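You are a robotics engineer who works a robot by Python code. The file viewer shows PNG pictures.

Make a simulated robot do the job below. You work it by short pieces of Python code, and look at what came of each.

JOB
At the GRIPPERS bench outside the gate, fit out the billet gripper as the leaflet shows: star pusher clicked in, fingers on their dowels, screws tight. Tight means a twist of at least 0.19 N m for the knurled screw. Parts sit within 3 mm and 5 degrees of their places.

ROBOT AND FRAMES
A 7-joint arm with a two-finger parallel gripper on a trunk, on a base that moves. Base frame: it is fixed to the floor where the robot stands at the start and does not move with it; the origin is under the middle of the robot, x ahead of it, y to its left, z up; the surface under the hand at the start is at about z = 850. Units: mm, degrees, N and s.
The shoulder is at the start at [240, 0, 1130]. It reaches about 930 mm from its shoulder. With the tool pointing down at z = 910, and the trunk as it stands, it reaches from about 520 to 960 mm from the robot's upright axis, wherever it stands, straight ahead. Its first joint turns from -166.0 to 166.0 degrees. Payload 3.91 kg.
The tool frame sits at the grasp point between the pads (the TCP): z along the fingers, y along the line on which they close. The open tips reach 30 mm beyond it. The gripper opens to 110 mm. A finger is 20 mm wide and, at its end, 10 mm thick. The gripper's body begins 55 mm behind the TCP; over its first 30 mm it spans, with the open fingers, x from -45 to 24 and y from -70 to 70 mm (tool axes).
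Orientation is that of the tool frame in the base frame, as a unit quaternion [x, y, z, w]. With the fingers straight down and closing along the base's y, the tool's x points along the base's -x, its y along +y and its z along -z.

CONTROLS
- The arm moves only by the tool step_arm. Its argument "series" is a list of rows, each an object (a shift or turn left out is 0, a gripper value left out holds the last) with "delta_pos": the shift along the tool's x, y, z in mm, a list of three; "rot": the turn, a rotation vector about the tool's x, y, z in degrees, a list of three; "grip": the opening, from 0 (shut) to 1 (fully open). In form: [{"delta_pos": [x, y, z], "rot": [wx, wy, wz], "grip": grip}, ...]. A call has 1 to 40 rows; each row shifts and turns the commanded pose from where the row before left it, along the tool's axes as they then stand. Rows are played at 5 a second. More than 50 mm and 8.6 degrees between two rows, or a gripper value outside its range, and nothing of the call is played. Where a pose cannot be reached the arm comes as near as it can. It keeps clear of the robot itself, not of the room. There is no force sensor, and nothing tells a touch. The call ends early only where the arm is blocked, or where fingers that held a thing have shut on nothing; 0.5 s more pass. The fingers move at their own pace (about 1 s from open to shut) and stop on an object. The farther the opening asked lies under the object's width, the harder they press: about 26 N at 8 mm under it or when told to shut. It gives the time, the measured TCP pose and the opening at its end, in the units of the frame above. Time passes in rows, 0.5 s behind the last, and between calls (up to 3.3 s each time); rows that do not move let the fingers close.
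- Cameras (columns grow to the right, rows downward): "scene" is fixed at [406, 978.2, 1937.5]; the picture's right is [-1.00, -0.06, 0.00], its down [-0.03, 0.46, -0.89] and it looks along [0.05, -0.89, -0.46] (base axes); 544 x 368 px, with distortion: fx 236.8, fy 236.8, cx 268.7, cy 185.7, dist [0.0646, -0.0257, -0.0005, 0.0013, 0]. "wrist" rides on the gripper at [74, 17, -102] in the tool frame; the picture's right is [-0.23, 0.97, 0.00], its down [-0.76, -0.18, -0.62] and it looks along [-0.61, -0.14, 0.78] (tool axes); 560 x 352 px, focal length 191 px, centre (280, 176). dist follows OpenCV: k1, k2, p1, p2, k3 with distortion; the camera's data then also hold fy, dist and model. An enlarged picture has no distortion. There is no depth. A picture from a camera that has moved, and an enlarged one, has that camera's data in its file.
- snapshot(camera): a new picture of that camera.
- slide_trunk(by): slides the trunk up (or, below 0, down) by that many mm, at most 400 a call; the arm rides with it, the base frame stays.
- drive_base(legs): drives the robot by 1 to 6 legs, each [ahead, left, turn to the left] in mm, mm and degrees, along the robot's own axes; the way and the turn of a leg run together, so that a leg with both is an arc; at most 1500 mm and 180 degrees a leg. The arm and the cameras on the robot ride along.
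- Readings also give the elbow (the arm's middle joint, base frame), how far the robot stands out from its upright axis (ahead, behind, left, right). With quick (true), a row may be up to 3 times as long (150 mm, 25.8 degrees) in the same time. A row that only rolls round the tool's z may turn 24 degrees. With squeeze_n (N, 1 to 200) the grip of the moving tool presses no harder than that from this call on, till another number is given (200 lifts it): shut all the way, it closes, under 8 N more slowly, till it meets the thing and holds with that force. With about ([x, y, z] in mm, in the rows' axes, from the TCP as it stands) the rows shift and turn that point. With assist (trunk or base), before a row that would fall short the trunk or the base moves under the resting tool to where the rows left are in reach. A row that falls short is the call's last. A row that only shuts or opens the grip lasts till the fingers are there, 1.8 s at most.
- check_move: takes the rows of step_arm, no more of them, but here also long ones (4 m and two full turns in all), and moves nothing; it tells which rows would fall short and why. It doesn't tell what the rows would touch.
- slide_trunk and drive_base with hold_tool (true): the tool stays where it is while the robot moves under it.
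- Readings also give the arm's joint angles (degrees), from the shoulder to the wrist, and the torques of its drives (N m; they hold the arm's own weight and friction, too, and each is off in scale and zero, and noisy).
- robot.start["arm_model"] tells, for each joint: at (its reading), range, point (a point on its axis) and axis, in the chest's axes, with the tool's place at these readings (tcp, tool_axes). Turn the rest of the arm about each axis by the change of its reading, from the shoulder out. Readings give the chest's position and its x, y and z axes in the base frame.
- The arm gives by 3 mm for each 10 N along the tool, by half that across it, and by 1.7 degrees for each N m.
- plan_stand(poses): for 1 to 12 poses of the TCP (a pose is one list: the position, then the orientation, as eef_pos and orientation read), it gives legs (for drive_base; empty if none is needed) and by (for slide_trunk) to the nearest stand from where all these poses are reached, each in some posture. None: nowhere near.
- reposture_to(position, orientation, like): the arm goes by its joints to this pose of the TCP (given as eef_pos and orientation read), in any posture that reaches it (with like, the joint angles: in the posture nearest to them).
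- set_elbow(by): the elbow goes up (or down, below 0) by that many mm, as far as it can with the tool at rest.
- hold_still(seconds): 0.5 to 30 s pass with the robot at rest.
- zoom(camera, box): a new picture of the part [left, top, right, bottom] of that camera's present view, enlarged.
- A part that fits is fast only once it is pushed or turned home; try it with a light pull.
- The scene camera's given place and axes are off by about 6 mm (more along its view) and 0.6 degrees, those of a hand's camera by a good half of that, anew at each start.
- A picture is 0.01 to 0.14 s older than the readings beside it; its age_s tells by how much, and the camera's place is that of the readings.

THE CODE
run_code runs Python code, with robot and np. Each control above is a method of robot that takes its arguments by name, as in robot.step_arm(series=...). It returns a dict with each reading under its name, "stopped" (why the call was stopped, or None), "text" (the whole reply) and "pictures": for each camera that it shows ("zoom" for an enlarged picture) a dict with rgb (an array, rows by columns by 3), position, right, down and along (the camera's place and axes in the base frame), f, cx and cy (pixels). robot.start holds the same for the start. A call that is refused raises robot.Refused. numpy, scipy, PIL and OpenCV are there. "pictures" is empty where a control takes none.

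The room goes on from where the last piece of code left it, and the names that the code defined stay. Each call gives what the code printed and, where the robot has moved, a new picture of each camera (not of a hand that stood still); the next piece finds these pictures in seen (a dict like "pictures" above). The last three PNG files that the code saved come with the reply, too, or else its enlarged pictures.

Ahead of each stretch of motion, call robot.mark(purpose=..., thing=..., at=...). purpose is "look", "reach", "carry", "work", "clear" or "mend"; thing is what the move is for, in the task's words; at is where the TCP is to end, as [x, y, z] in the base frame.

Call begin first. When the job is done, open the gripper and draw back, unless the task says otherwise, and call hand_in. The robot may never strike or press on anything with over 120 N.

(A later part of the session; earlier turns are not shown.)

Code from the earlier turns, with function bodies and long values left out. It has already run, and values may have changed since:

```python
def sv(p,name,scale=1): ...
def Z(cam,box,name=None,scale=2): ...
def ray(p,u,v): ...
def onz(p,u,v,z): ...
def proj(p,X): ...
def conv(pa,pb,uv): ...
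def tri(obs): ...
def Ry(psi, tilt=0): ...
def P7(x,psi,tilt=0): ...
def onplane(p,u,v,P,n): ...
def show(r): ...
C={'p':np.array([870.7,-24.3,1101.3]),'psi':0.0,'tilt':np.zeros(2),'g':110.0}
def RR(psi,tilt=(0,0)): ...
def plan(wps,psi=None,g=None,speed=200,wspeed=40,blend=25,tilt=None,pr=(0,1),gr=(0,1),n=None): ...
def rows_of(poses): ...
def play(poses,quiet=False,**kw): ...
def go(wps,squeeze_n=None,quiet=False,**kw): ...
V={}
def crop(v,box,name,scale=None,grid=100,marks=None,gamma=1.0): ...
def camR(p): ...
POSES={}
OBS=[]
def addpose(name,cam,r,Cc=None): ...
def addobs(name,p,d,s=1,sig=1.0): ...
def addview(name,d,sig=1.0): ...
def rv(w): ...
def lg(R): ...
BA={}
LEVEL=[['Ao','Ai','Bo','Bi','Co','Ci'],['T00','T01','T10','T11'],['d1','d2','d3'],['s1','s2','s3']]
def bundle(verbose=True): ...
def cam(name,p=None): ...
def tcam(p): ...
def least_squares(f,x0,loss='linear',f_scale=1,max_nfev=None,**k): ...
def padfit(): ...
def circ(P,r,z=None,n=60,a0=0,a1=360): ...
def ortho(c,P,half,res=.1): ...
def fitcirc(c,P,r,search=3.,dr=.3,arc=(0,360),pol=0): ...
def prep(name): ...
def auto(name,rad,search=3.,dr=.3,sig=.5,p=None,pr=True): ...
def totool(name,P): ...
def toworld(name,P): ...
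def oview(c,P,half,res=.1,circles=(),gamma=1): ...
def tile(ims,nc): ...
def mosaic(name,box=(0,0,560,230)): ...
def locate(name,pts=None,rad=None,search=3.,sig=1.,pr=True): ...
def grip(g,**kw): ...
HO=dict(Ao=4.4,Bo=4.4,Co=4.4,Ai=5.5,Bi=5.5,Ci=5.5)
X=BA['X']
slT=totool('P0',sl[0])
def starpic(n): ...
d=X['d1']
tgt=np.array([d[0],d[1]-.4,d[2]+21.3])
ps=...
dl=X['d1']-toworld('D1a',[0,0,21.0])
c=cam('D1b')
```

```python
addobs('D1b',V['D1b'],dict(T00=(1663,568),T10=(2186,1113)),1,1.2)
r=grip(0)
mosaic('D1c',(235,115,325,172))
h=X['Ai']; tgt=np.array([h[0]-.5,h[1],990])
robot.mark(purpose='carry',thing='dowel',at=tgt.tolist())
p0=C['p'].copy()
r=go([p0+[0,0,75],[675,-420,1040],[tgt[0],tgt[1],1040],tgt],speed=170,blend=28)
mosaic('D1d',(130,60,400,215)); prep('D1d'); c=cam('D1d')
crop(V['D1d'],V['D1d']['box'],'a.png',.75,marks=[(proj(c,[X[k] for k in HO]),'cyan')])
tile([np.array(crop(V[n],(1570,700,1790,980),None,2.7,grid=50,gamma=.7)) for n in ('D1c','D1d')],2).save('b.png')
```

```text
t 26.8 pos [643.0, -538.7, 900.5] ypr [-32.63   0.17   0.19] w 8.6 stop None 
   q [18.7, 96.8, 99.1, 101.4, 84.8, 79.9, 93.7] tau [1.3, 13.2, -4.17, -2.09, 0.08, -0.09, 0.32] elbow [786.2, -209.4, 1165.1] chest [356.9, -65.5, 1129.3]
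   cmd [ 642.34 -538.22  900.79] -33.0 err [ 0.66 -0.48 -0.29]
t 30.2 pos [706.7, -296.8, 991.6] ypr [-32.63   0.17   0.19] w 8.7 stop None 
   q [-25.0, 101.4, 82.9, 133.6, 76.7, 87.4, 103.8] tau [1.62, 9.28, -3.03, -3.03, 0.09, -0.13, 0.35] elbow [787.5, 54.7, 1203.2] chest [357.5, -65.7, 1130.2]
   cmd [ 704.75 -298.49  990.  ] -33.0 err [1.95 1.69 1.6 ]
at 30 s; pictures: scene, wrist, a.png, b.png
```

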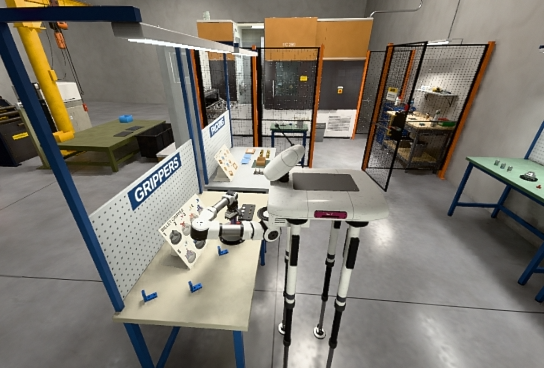

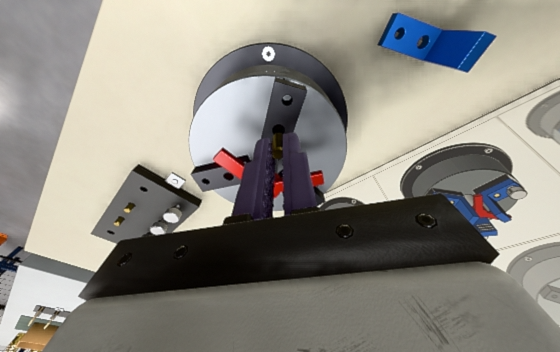

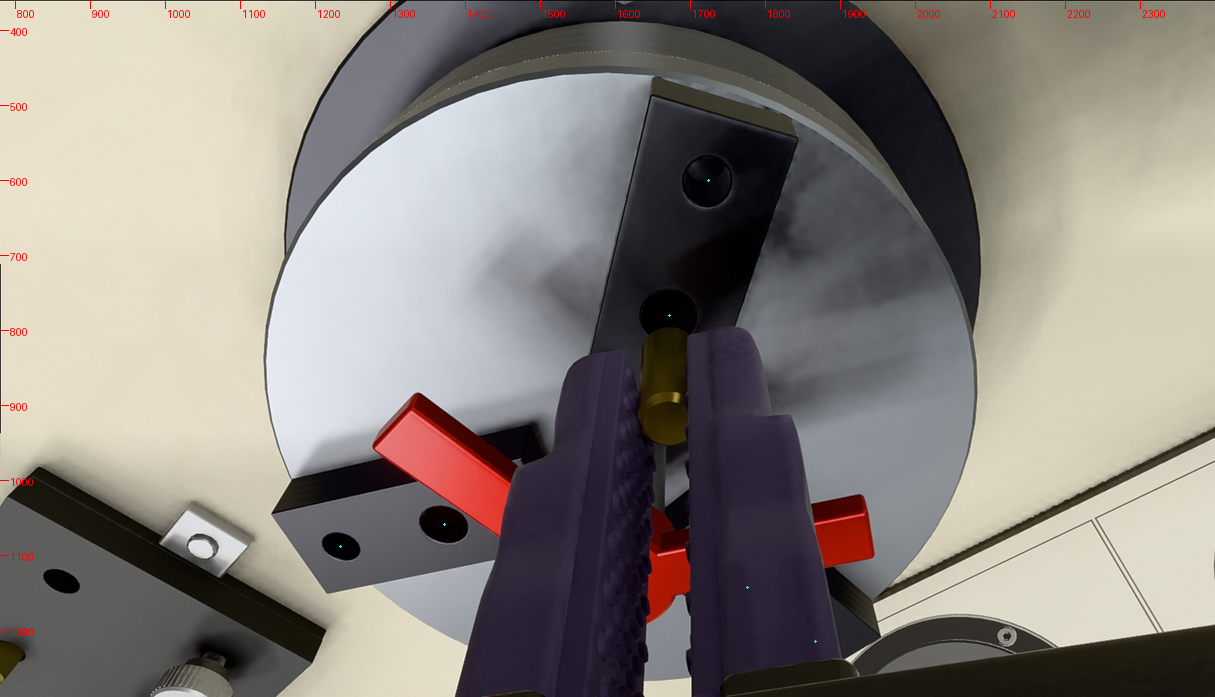

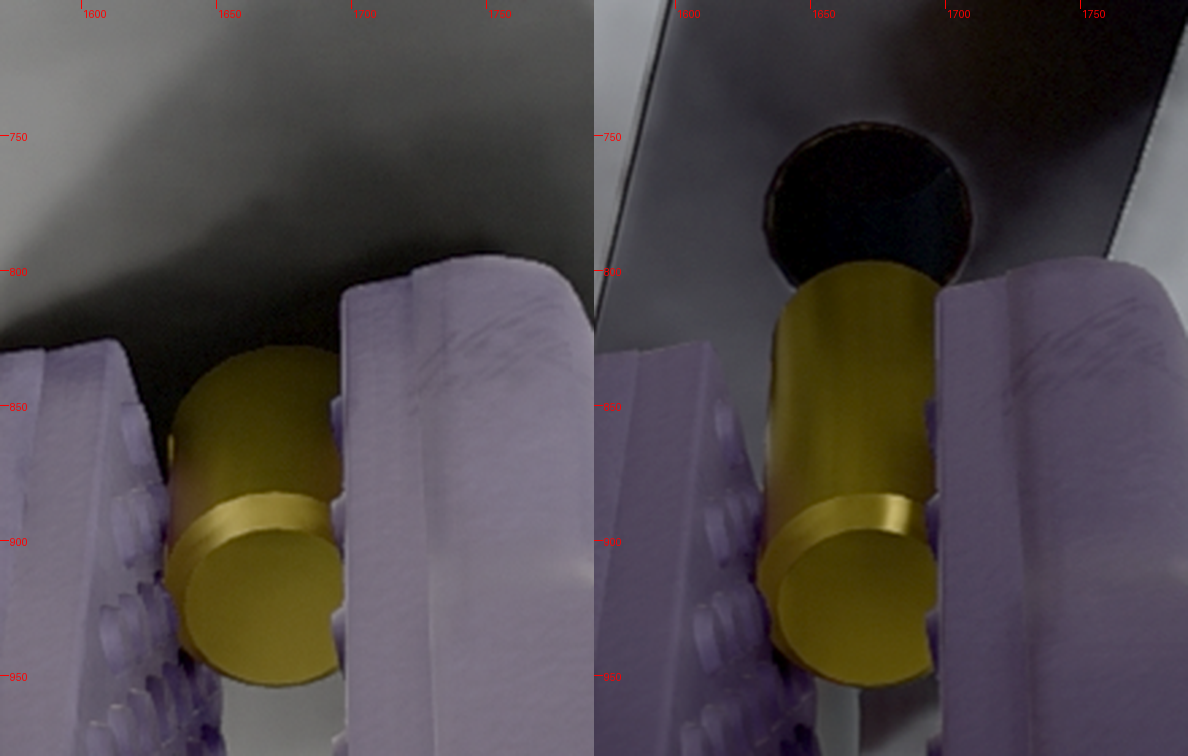

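```python
locate('D1d',pts=dict(A4=(780+651/.75,360+95/.75),A3=(780+798/.75,360+140/.75),B3=(780+272/.75,360+514/.75),B4=(780+327/.75,360+593/.75),T10=(780+312/.75,360+663/.75),T00=(780+7/.75,360+496/.75)),rad={k:HO[k] for k in ('Ao','Ai','Bo','Bi')},sig=1.5)
for k in ('S2','S3','P3','P4','P5'):
    POSES.pop(k); OBS[:]=[o for o in OBS if o[0]!=k]
LEVEL[0].append('A4')
bundle(); X=BA['X']
print('dowel at grasp',totool('D1b',X['d1']))
zt=totool('D1b',X['d1'])[2]
def dowel(n,zt,L=None):
    c=cam(n); top=fitcirc(c,toworld(n,[0,0,zt]),4,2.5,.05); print('top',totool(n,top[0]),top[1:])
    a=np.degrees(np.arctan2(*(c['position']-top[0])[[1,0]]))
    for l in ([22,23,24,25] if L is None else [L]):
        b=fitcirc(c,top[0]-[0,0,l],5,1.5,.01,arc=(a-75,a+50)); print(l,b[0]-top[0],b[1:])
    return top[0],b[0]
tp,bt=dowel('D1d',zt); print(tp-X['Ai'])
```

```text
D1d Ao [-0.13 -0.19] 4.36 0.56
D1d Ai [-0.16 -0.17] 5.55 0.36
D1d Bo [-0.04  0.03] 4.2 0.63
D1d Bi [-0.1  -0.08] 5.41 0.61
D1d true [ 705.52 -298.27  990.47] true-cmd [0.77 0.22 0.47] [0.24 0.12 0.33] true-camread [0.18 1.29 0.8 ] [-0.04 -0.03 -0.01] res {'A3': 1.6, 'B3': 0.5, 'B4': 0.7, 'T10': 0.9, 'T00': 1.1, 'Ao': 0.6, 'Ai': 0.5, 'Bo': 0.7, 'Bi': 0.7}
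rms 0.44 worst [(('W0', 'F2tb+'), np.float64(1.3)), (('S0', 's2'), np.float64(1.3)), (('B0', 'a0l'), np.float64(1.2)), (('D1d', 'A3'), np.float64(1.2))]
mount [ 69.93  18.06 -95.06] [ 0.31 -0.02  0.05] sd [0.29 0.2  0.3  0.06 0.1  0.07] scene [-6.46 -4.35 -2.02 -0.12  0.09  0.04] G [-0.06  0.15  0.05  0.08  0.07  0.12]
W0 true-read [-1.1  -0.12  0.01] cam [0.56 0.48 0.25]
W1 true-read [ 0.16 -0.44  0.25] cam [-0.17 -0.2   0.02] true-cmd [-0.14  0.26 -0.45] [ 0.08 -0.02  0.08]
B0 true-read [ 0.95  0.06 -0.23] cam [ 0.51 -0.24 -0.1 ] true-cmd [2.25 1.06 0.27] [ 0.21 -0.15  0.39]
S0 true-read [-0.94  0.15 -0.59] cam [-0.12 -0.03  0.39] true-cmd [ 1.16 -0.45  0.11] [0.28 0.27 0.25]
S1 true-read [ 0.77 -0.12 -0.08] cam [-0.07 -0.81 -0.72] true-cmd [-1.13  0.98 -1.28] [-0.13 -0.29  0.27]
P0 true-read [ 0.02 -1.1  -1.03] cam [-0.23  0.87  0.64] true-cmd [ 0.12  0.1  -1.03] [0.13 0.08 0.24]
P1 true-read [ 0.06 -0.07 -0.58] cam [-1.51  0.41  0.7 ] true-cmd [ 0.46 -0.57 -1.18] [0.18 0.11 0.03]
P2 true-read [0.17 0.05 0.45] cam [ 0.19  0.7  -0.02] true-cmd [ 0.12 -0.35  1.25] [ 0.03 -0.01  0.03]
D1a true-read [0.22 0.22 0.32] cam [0.32 0.91 0.36] true-cmd [ 1.3  -0.47 -0.1 ] [0.24 0.06 0.36]
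D1b true-read [-0.08 -0.13 -0.48] cam [ 0.74 -0.33  0.87] true-cmd [ 0.68 -0.61 -0.77] [0.26 0.03 0.29]
D1d true-read [-1.09 -1.5  -1.19] cam [0.17 1.05 0.5 ] true-cmd [0.87 0.19 0.41] [0.25 0.09 0.37]
{'br': [672.1, -503.1, 854.2], 'F2oh': [827.4, 94.7, 860.0], 'F2ih': [847.5, 111.0, 860.4], 'F2ft-': [827.2, 77.9, 860.3], 'F2ft+': [811.1, 97.6, 860.3], 'F2fb+': [811.2, 97.6, 848.6], 'F2tf-': [872.1, 114.7, 907.7], 'F2tb-': [863.6, 107.9, 907.7], 'F2tb+': [847.6, 127.5, 907.5], 'F2tf+': [856.2, 134.2, 907.9], 'Ao': [692.7, -275.8, 932.0], 'Ai': [705.2, -298.6, 932.0], 'Bo': [690.4, -393.7, 932.0], 'Bi': [703.9, -371.4, 932.0], 'Co': [793.8, -336.8, 932.0], 'Ci': [767.8, -336.2, 932.0], 's1': [699.7, -540.2, 890.2], 's2': [698.8, -590.1, 890.2], 's3': [697.8, -639.9, 890.3], 'd1': [643.7, -538.9, 879.2], 'd2': [642.8, -588.9, 879.2], 'd3': [641.9, -638.9, 879.2], 'T00': [617.3, -513.6, 865.8], 'T01': [613.1, -733.1, 865.8], 'T11': [722.8, -735.2, 865.8], 'T10': [727.1, -515.6, 865.8], 'a0r': [670.9, -659.1, 911.9], 'a1l': [669.3, -739.1, 911.9], 'a1r': [659.5, -744.7, 911.9], 'a2l': [590.9, -703.1, 911.9], 'a2r': [591.4, -691.8, 911.9], 'a0l': [661.5, -653.4, 911.9], 'A1': [705.5, -325.4, 932.0], 'A2': [727.9, -313.0, 932.0], 'A3': [698.6, -260.2, 932.0], 'A4': [676.2, -272.5, 932.0], 'B2': [705.2, -344.3, 932.0], 'B3': [674.0, -396.1, 932.0], 'B4': [695.8, -409.4, 932.0], 'C1': [744.2, -322.9, 932.0], 'C4': [804.3, -324.2, 932.0], 'H': [725.7, -335.4, 918.3]}
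dowel at grasp [-0.68  0.23 20.85]
top [-0.7  -0.34 20.85] (np.float64(3.961748429510795), np.float64(0.2597144610925782))
22 [ -1.07   1.03 -22.  ] (np.float64(4.510758186276227), np.float64(0.35313651876472046))
23 [ -0.39   0.41 -23.  ] (np.float64(4.908498178407584), np.float64(0.3396391220439119))
24 [ -0.05  -0.01 -24.  ] (np.float64(4.962567948865018), np.float64(0.3375880223061846))
25 [  0.2   -0.29 -25.  ] (np.float64(4.864133937507994), np.float64(0.3428895621971597))
[ 0.74 -0.26 37.59]
at 30 s; pictures: none, as the robot has not moved
```

```python
dT=totool('D1d',tp); e=X['Ai']-tp; p0=C['p'].copy()
r=go([p0+[e[0],e[1],-8],p0+[e[0],e[1],-17]],n=6)
def dcheck(n,hk,keys,box=(190,70,375,215)):
    mosaic(n,box); locate(n,rad={k:HO[k] for k in keys},pr=False); c=cam(n)
    top=fitcirc(c,toworld(n,dT),4,3,.05); print('slip (seen at same height)',totool(n,top[0])-dT,'top-hole',toworld(n,dT)-X[hk])
    crop(V[n],V[n]['box'],'a.png',1,gamma=.7,marks=[(proj(c,[X[k] for k in HO]),'cyan'),(proj(c,circ(X[hk],5.5,n=24)),'cyan')])
dcheck('D1e','Ai',('Ao','Bo','Bi'))
```

```text
t 31.7 pos [704.8, -298.2, 973.7] ypr [-32.63   0.14   0.08] w 8.7 stop None 
   q [-24.8, 100.4, 85.4, 134.3, 79.2, 86.1, 103.3] tau [1.57, 9.22, -2.77, -2.77, 0.02, -0.01, 0.3] elbow [793.7, 52.6, 1196.5] chest [357.5, -65.7, 1130.2]
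   cmd [ 704.01 -298.24  973.  ] -33.0 err [0.79 0.04 0.7 ]
D1e true [ 704.72 -298.    973.52] true-cmd [0.71 0.24 0.52] [0.24 0.08 0.32] true-camread [1.08 0.91 0.18] [ 0.01 -0.06  0.06] res {'Ao': 0.2, 'Bo': 0.1, 'Bi': 0.3}
slip (seen at same height) [-0.    0.05  0.  ] top-hole [-0.15  0.04 20.7 ]
at 32 s; pictures: scene, wrist, a.png
```

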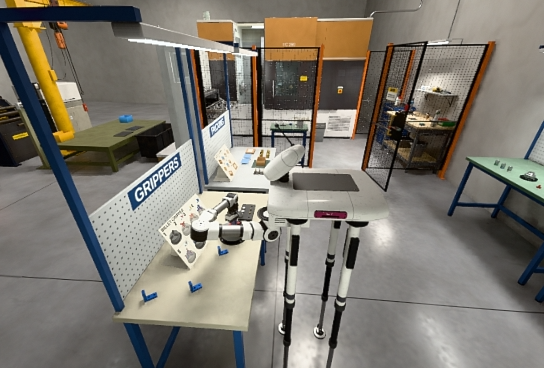

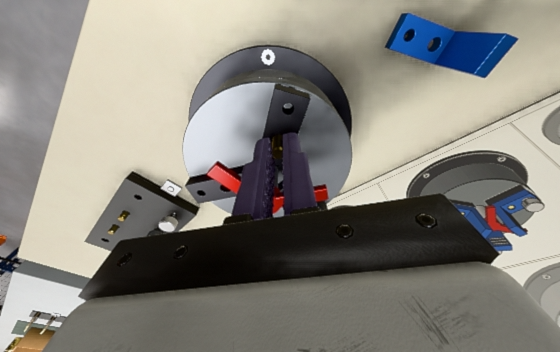

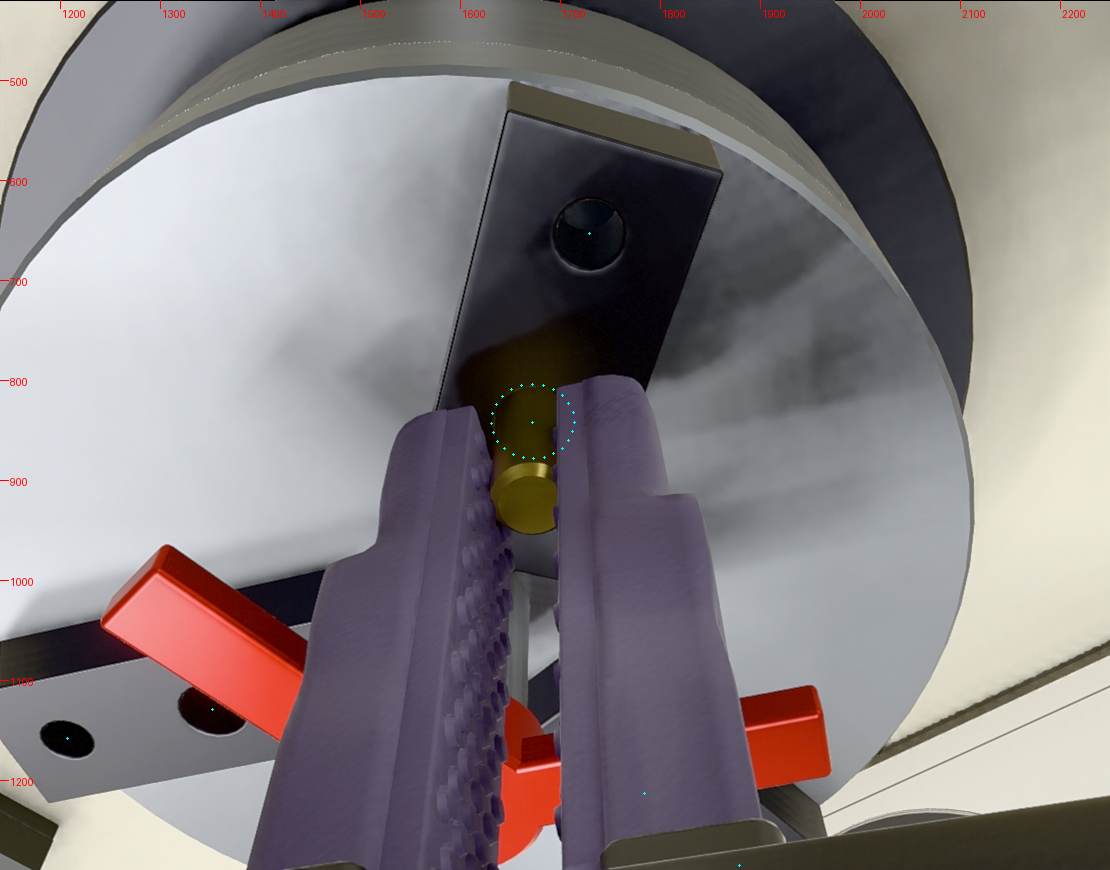

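```python
robot.mark(purpose='work',thing='dowel',at=(C['p']+[0,0,-11]).tolist())
r=go([C['p']+[0.1,0,-11.5]],n=4)
dcheck('D1f','Ai',('Ao','Bo','Bi'),box=(180,70,365,215))
```

```text
t 32.7 pos [705.5, -297.5, 964.7] ypr [-32.63   0.1    0.33] w 8.7 stop None 
   q [-24.5, 99.8, 87.0, 134.5, 80.7, 85.5, 102.9] tau [2.65, 8.49, -1.45, -1.71, -0.27, -0.6, 0.3] elbow [791.5, 52.4, 1195.0] chest [357.3, -65.6, 1130.3]
   cmd [ 704.11 -298.24  961.5 ] -33.0 err [1.39 0.74 3.2 ]
D1f true [ 704.73 -298.45  964.17] true-cmd [ 0.63 -0.22  2.67] [ 0.38 -0.08  0.39] true-camread [ 0.35  0.83 -0.47] [ 0.09 -0.02 -0.03] res {'Ao': 0.2, 'Bo': 0.7, 'Bi': 0.3}
slip (seen at same height) [-0.02  0.03  0.  ] top-hole [-0.08 -0.36 11.35]
at 33 s; pictures: scene, wrist, a.png
```

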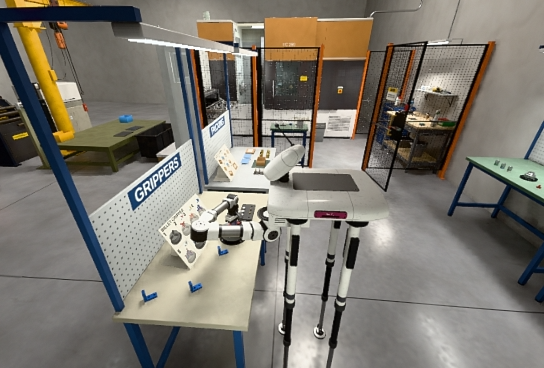

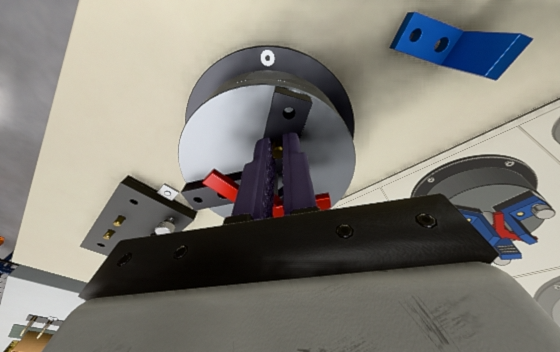

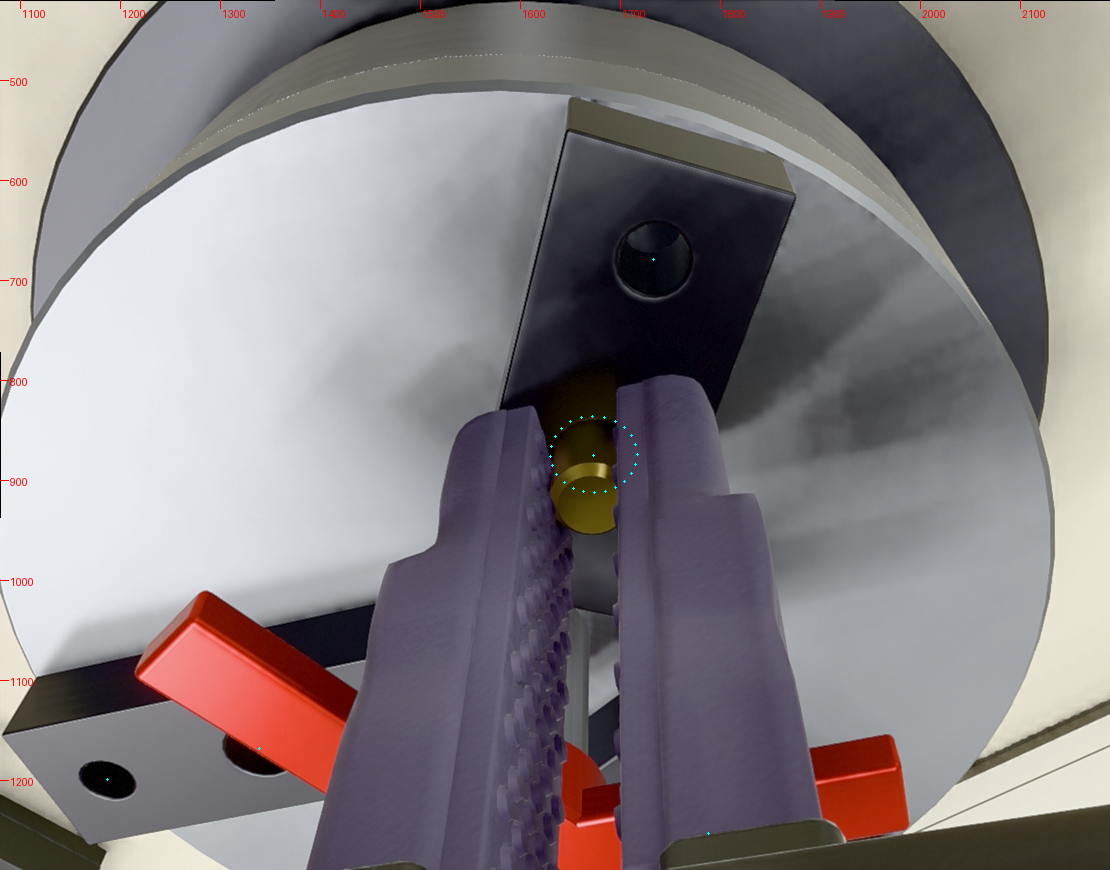

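```python
def release(g,up=2.0):
    return [(C['p']+[0,0,up],C['psi'],C['tilt'],g)]*3
def next_dowel(dk,psi,name):
    p0=C['p'].copy(); d=X[dk]; tgt=np.array([d[0]-.8,d[1]+.3,d[2]+21.3])
    robot.mark(purpose='clear',thing='dowel',at=(p0+[0,0,50]).tolist())
    play(release(18),quiet=True)
    robot.mark(purpose='reach',thing='dowel',at=tgt.tolist())
    mid=p0+(tgt-p0)*.6; mid[2]=1020
    go([[p0[0],p0[1],1022],mid,tgt+[0,0,70],tgt+[0,0,16]],psi=psi,g=22,gr=(.3,1),speed=170,blend=22)
    mosaic(name,(130,50,400,205)); prep(name); c=cam(name)
    crop(V[name],V[name]['box'],'a.png',.75,marks=[(proj(c,[X[k] for k in ('d1','d2','d3','s1','s2','s3','T00','T10')]),'cyan')])
next_dowel('d2',0,'D2a')
sp=Z('scene',[212,215,256,248],'c.png')
```

```text
t 37.2 pos [641.9, -588.6, 917.3] ypr [-0.   -0.11  0.11] w 21.4 stop None 
   q [26.1, 99.1, 100.2, 90.9, 81.0, 80.0, 64.7] tau [1.28, 14.23, -4.02, -2.54, 0.14, -0.15, 0.37] elbow [761.1, -253.6, 1179.9] chest [357.5, -65.8, 1130.2]
   cmd [ 642.04 -588.62  916.48] 0.0 err [-0.14  0.02  0.82]
at 37 s; pictures: scene, wrist, a.png, c.png
```

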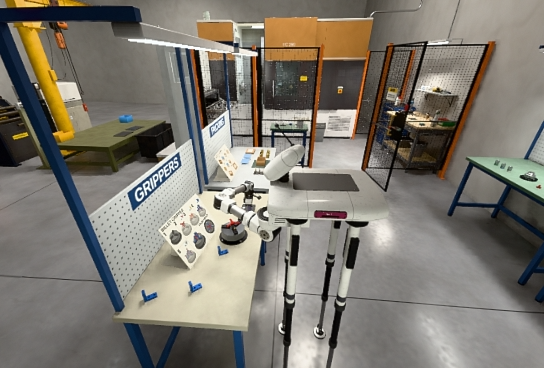

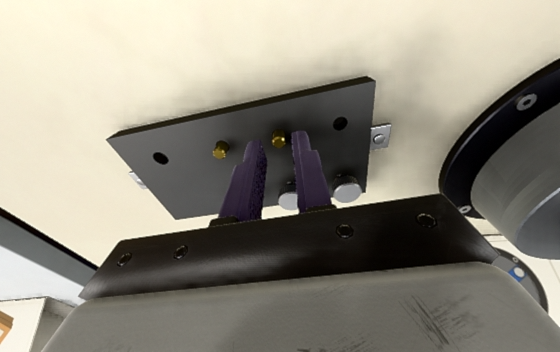

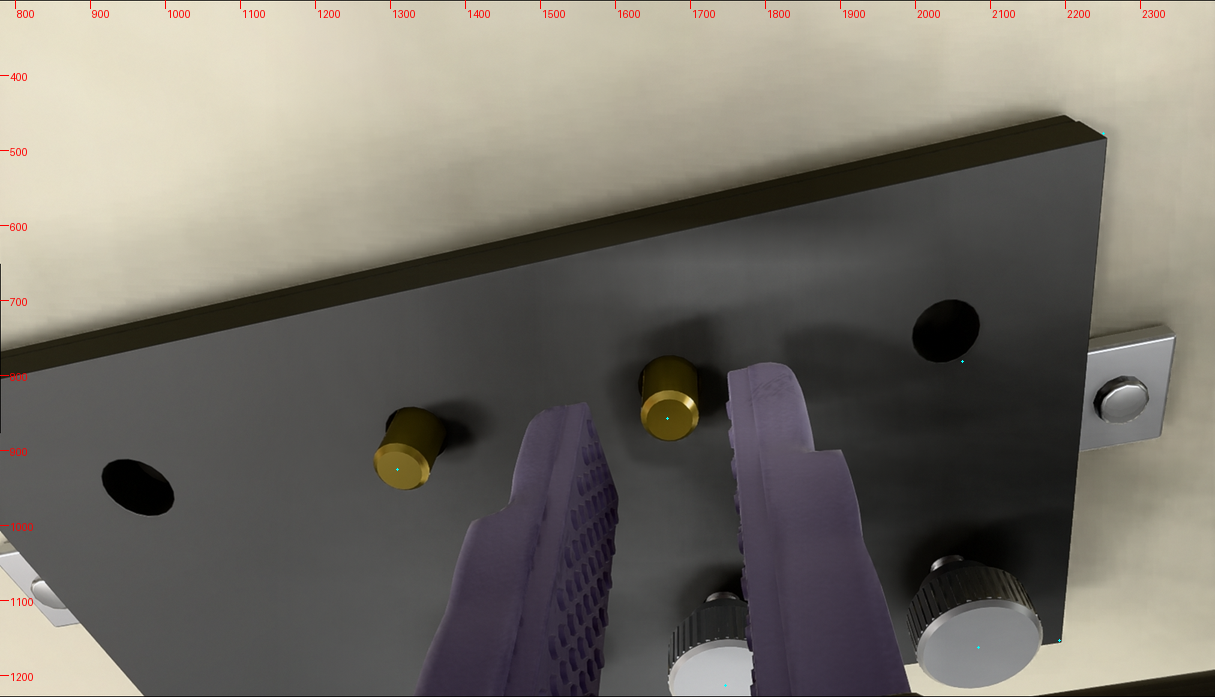

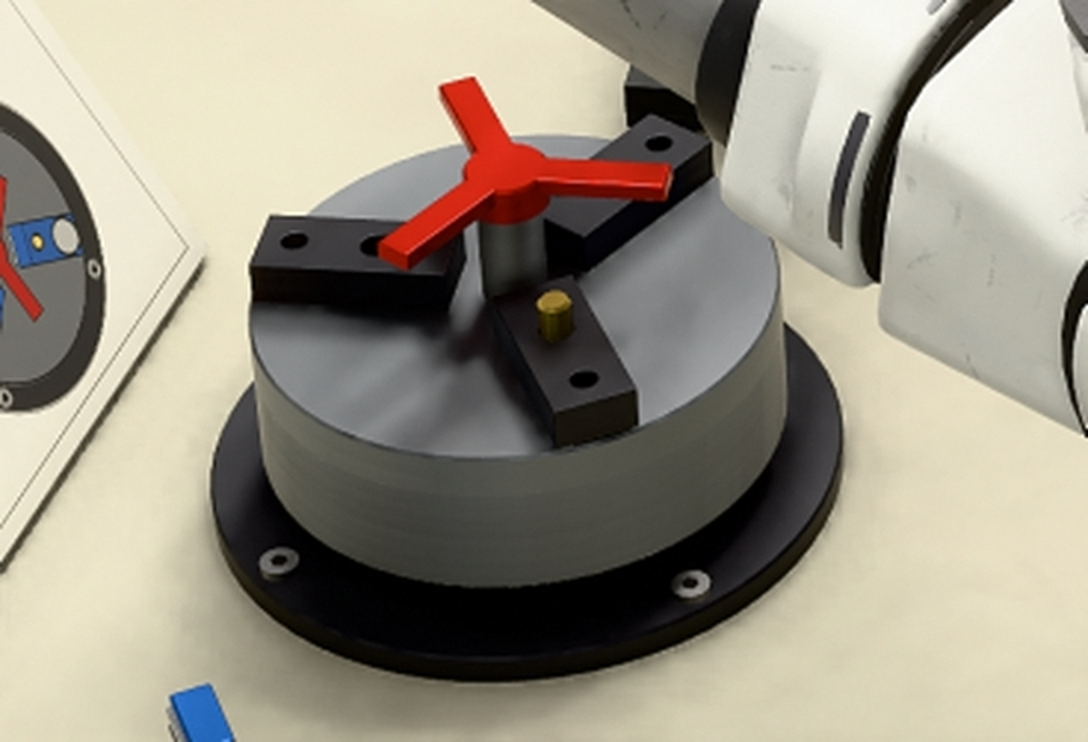

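```python
locate('D2a',pts=dict(T00=(780+1107/.75,300+138/.75),T10=(780+1062/.75,300+642/.75)),rad=dict(d2=4,d3=4),sig=1.5)
def take_dowel(dk,hk,n,rad):
    dl=X[dk]-toworld(n+'a',[0,0,21.0]); print(dl); assert np.abs(dl[:2]).max()<4
    go([C['p']+dl],n=3,g=18)
    mosaic(n+'b',(180,70,400,215)); locate(n+'b',rad=rad); e=totool(n+'b',X[dk]); print('in tool',e); assert abs(e[1])<1.6
    r=grip(0); assert 7<r['grip_width']<11
    h=X[hk]; tgt=np.array([h[0]-.7,h[1],988]); p0=C['p'].copy()
    robot.mark(purpose='carry',thing='dowel',at=tgt.tolist())
    mid=p0+(tgt-p0)*.5; mid[2]=1035
    go([p0+[0,0,85],mid,[tgt[0],tgt[1],1035],tgt],speed=170,blend=28)
    n+='d'; mosaic(n,(170,30,400,215)); prep(n); c=cam(n)
    crop(V[n],V[n]['box'],'a.png',.8,marks=[(proj(c,[X[k] for k in LEVEL[0]]),'cyan')],gamma=.8)
    return e[2]
zt=take_dowel('d2','Ci','D2',dict(d2=4,d3=4))
```

```text
D2a d2 [0.42 0.24] 3.96 0.34
D2a d3 [0.32 0.28] 3.98 0.25
D2a true [ 641.8  -588.59  916.3 ] true-cmd [-0.24  0.03 -0.18] [0.13 0.01 0.04] true-camread [-0.57 -0.37  0.32] [-0.08 -0.01  0.03] res {'T00': 1.2, 'T10': 0.5, 'd2': 0.3, 'd3': 0.5}
[  1.04  -0.38 -16.12]
t 38.3 pos [643.9, -589.2, 900.9] ypr [-0.   -0.11  0.11] w 17.8 stop None 
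   q [26.4, 97.8, 101.4, 90.5, 82.2, 78.8, 64.7] tau [0.92, 14.46, -4.02, -2.13, 0.19, -0.19, 0.36] elbow [761.8, -253.5, 1172.5] chest [357.4, -65.8, 1130.2]
   cmd [ 643.08 -588.99  900.36] 0.0 err [ 0.82 -0.21  0.54]
D2b d2 [0.3  0.69] 4.01 0.39
D2b d3 [0.2  0.68] 3.98 0.22
D2b true [ 642.34 -589.74  900.22] true-cmd [-0.73 -0.74 -0.14] [ 0.16 -0.1   0.05] true-camread [ 0.59 -0.59  0.21] [-0.06 -0.04  0.01] res {'d2': 0.5, 'd3': 0.4}
in tool [-0.46  0.76 21.04]
t 38.8 pos [644.1, -589.1, 900.8] ypr [-0.   -0.11  0.11] w 8.6 stop None 
   q [26.4, 97.8, 101.4, 90.6, 82.2, 78.8, 64.7] tau [1.19, 14.55, -4.1, -2.33, 0.1, -0.11, 0.34] elbow [761.8, -253.5, 1172.5] chest [357.5, -65.7, 1130.2]
   cmd [ 643.08 -588.99  900.36] 0.0 err [ 1.02 -0.11  0.44]
t 42.4 pos [768.5, -336.0, 988.7] ypr [-0.   -0.11  0.11] w 8.6 stop None 
   q [-20.2, 104.4, 88.1, 120.6, 76.7, 84.5, 80.1] tau [1.05, 10.17, -3.41, -2.58, 0.18, -0.2, 0.31] elbow [794.9, 23.0, 1219.4] chest [357.5, -65.7, 1130.4]
   cmd [ 767.14 -336.25  988.  ] 0.0 err [1.36 0.25 0.7 ]
at 42 s; pictures: scene, wrist, a.png
```

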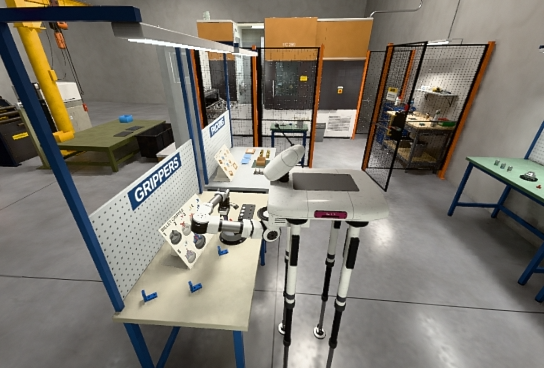

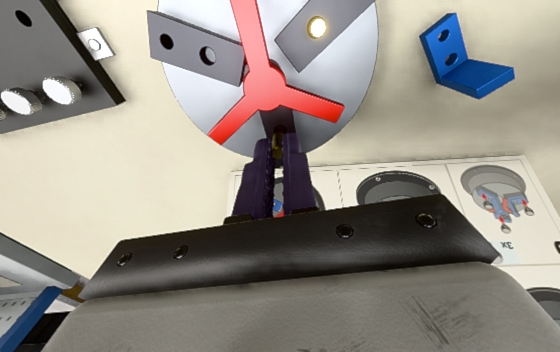

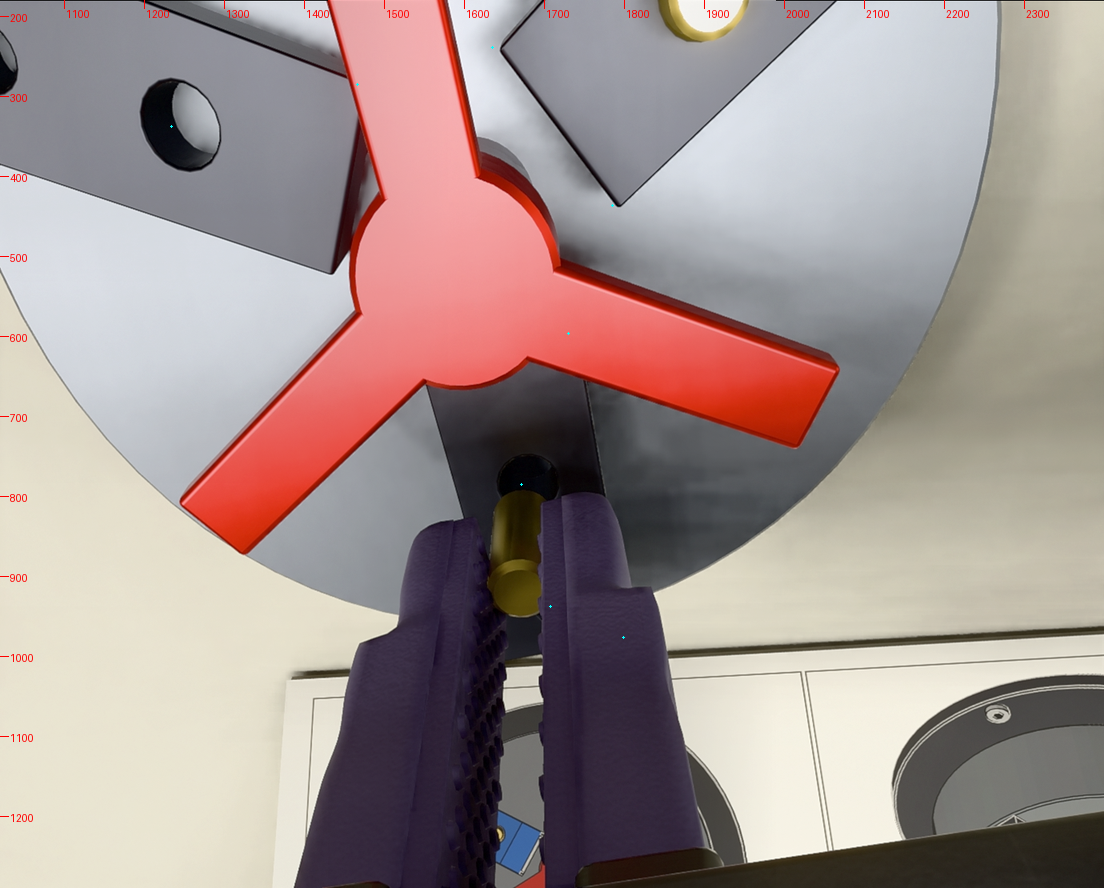

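```python
mosaic('D2d',(140,0,530,165))
locate('D2d',pts=dict(A1=(1020+501/.8,180+49/.8),A2=(1020+619/.8,180+206/.8)),rad={k:HO[k] for k in ('Ci','Bo','Bi')},sig=1.5)
tp,bt=dowel('D2d',zt,24); print(tp-X['Ci'],bt-X['Ci'])
c=cam('D2d')
for a,b in [((839,371),(797,447)),((245,553),(181,503))]:
    m=(onz(c,1020+a[0]/.8,180+a[1]/.8,964.4)+onz(c,1020+b[0]/.8,180+b[1]/.8,964.4))/2-X['H']; print('star arm',np.hypot(*m[:2]),np.degrees(np.arctan2(m[1],m[0])))
crop(V['D2d'],(2450,30,3150,650),'a.png',1.5)
```

```text
D2d Ci [-0.24  1.07] 5.5 0.24
D2d Bo [0.25 1.42] 4.31 0.67
D2d Bi [0.21 1.3 ] 5.52 0.65
D2d true [ 767.94 -337.15  988.48] true-cmd [ 0.8  -0.9   0.48] [ 0.18 -0.1  -0.01] true-camread [-0.61 -0.67  1.57] [-0.07 -0.01  0.01] res {'A1': 1.0, 'A2': 0.7, 'Ci': 1.0, 'Bo': 0.4, 'Bi': 0.6}
top [-0.5  -0.3  21.04] (np.float64(4.109412552648498), np.float64(0.2653727007668508))
24 [ -0.1    0.19 -24.  ] (np.float64(5.007510583778171), np.float64(0.33422067834101354))
[ 0.63 -1.14 35.46] [ 0.53 -0.95 11.46]
star arm 49.64533848195147 58.74962639197711
star arm 49.19207778748611 -61.25795097676188
at 42 s; pictures: a.png
```

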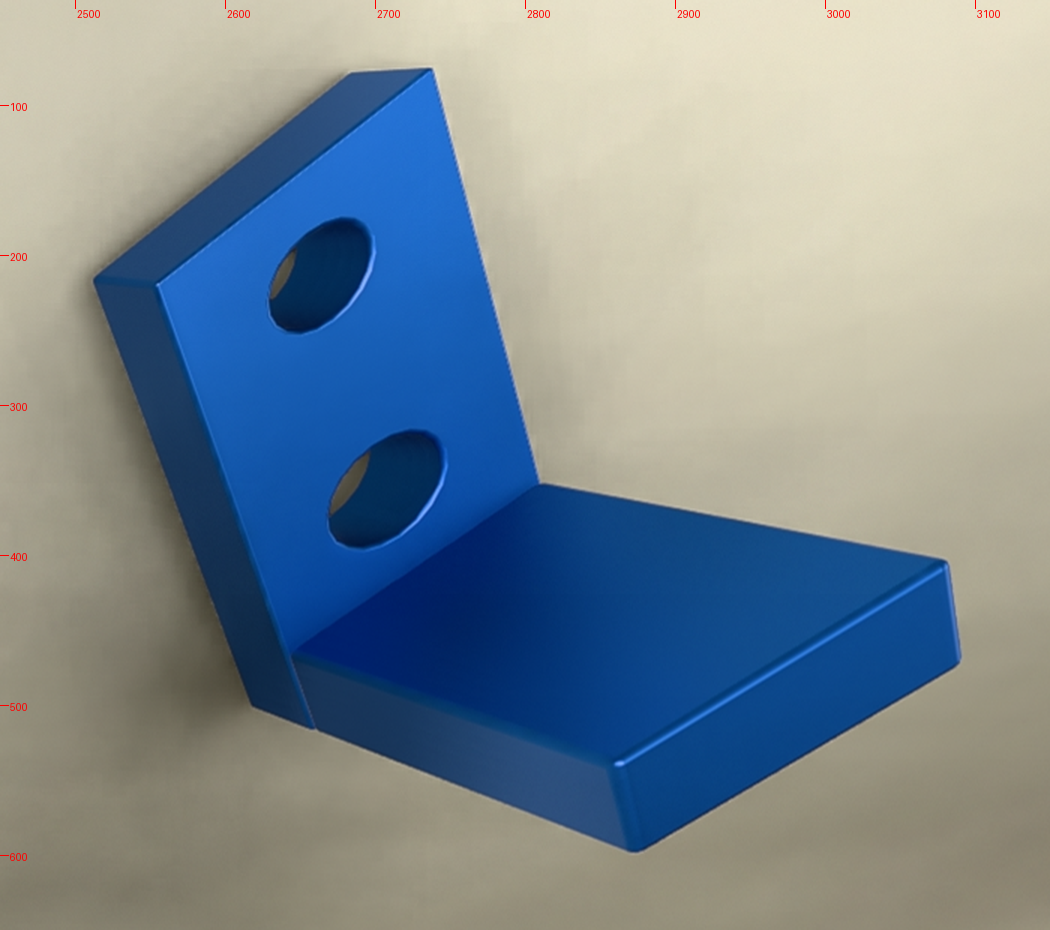

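```python
addobs('D2d',V['D2d'],{'F1'+k:(2450+u/1.5,30+w/1.5) for k,(u,w) in {'oh':(321,276),'ih':(387,490),'ft-':(158,285),'ft+':(433,68),'fb+':(350,73),'tf-':(636,853),'tb-':(618,764),'tb+':(948,561),'tf+':(961,662)}.items()},1,1.2)
dT=totool('D2d',tp); e=X['Ci']-bt; p0=C['p'].copy()
r=go([p0+[e[0],e[1],-7],p0+[e[0],e[1],-15]],n=6)
dcheck('D2e','Ci',('Bo','Bi'),box=(130,20,330,180))
```

```text
t 44.0 pos [767.2, -334.5, 974.1] ypr [ 0.23 -0.23 -0.  ] w 8.6 stop None 
   q [-20.2, 103.5, 89.7, 121.4, 78.5, 83.4, 79.5] tau [2.06, 10.47, -3.13, -1.92, -0.48, -0.23, 0.3] elbow [795.7, 24.7, 1213.3] chest [357.5, -65.7, 1130.3]
   cmd [ 766.61 -335.3   973.  ] 0.0 err [0.59 0.8  1.1 ]
D2e true [ 766.87 -335.78  974.1 ] true-cmd [ 0.26 -0.48  1.1 ] [ 0.12 -0.25  0.1 ] true-camread [ 0.12 -0.64  0.28] [-0.09 -0.    0.04] res {'Bo': 0.1, 'Bi': 0.3}
slip (seen at same height) [ 0.13  0.01 -0.  ] top-hole [-0.38  0.21 21.09]
at 44 s; pictures: scene, wrist, a.png
```

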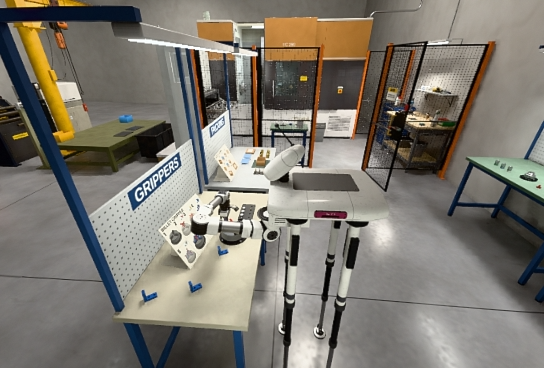

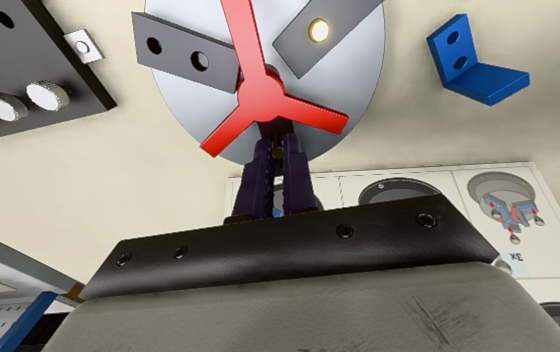

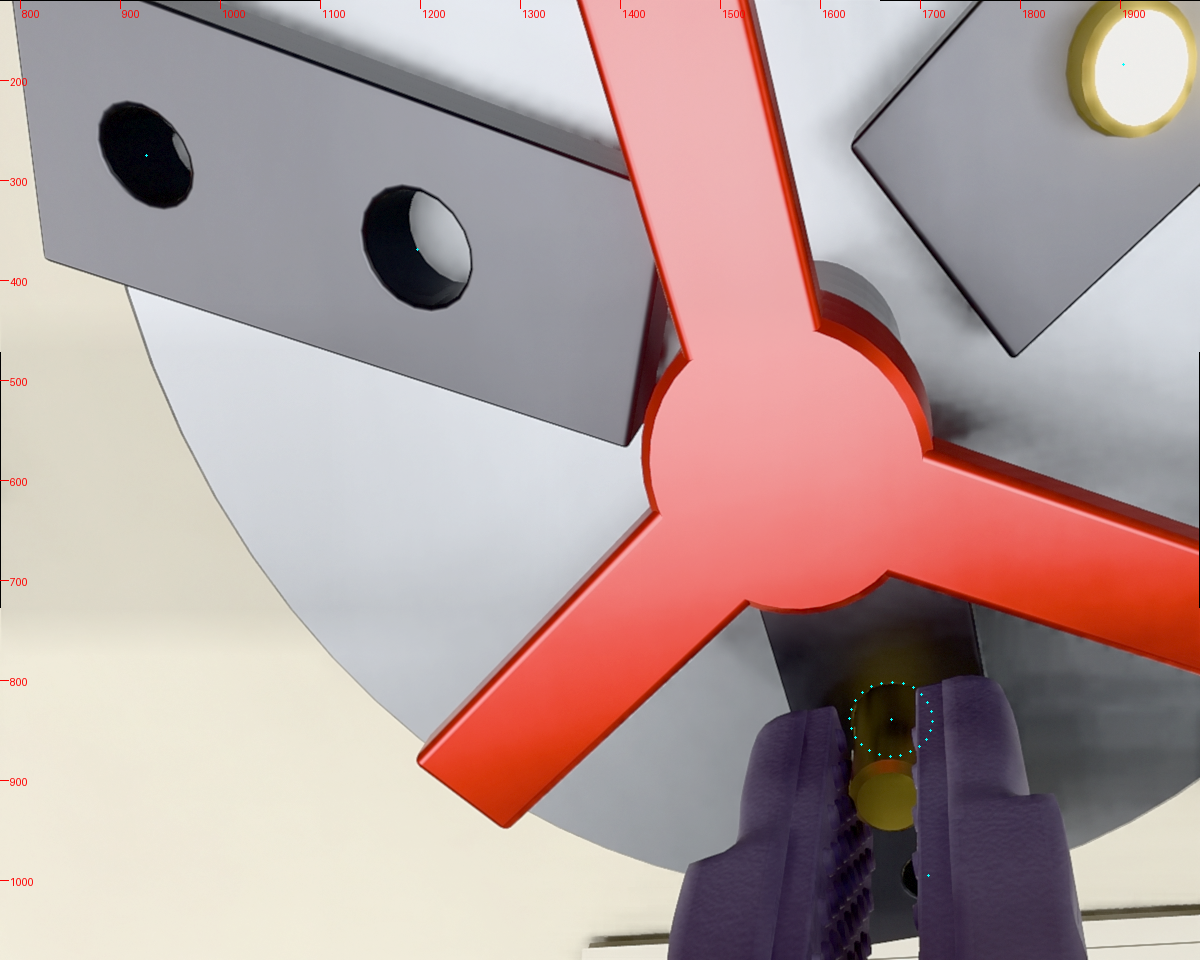

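```python
robot.mark(purpose='work',thing='dowel',at=(C['p']+[0.5,-.1,-11.5]).tolist())
r=go([C['p']+[0.5,-.1,-11.5]],n=4)
dcheck('D2f','Ci',('Bo','Bi'),box=(125,20,330,180))
hgt=(toworld('D2f',dT)-X['Ci'])[2]; assert hgt<12.2
next_dowel('d3',30,'D3a')
sp=Z('scene',[212,215,256,248],'c.png')
```

```text
t 45.0 pos [767.8, -335.5, 964.6] ypr [ 0.11 -0.11 -0.  ] w 8.6 stop None 
   q [-19.9, 102.8, 90.9, 121.4, 79.6, 82.7, 79.4] tau [2.2, 8.92, -1.88, -2.16, 0.04, -0.38, 0.3] elbow [801.6, 20.0, 1211.1] chest [357.1, -65.5, 1130.6]
   cmd [ 767.11 -335.4   961.5 ] 0.0 err [ 0.69 -0.1   3.1 ]
D2f true [ 766.97 -335.92  964.38] true-cmd [-0.14 -0.52  2.88] [ 0.02 -0.18  0.09] true-camread [ 0.64 -0.59  0.41] [-0.04 -0.02 -0.01] res {'Bo': 0.4, 'Bi': 0.6}
slip (seen at same height) [ 0.11 -0.01 -0.  ] top-hole [-0.31  0.03 11.36]
t 50.2 pos [641.5, -638.0, 917.0] ypr [29.91  0.02  0.36] w 21.8 stop None 
   q [34.2, 98.9, 102.3, 78.0, 78.3, 80.1, 40.0] tau [1.47, 15.67, -3.88, -2.77, 0.08, -0.15, 0.35] elbow [735.3, -293.5, 1178.1] chest [357.4, -65.7, 1130.4]
   cmd [ 641.08 -638.58  916.48] 30.0 err [0.42 0.58 0.52]
at 50 s; pictures: scene, wrist, a.png, c.png
```

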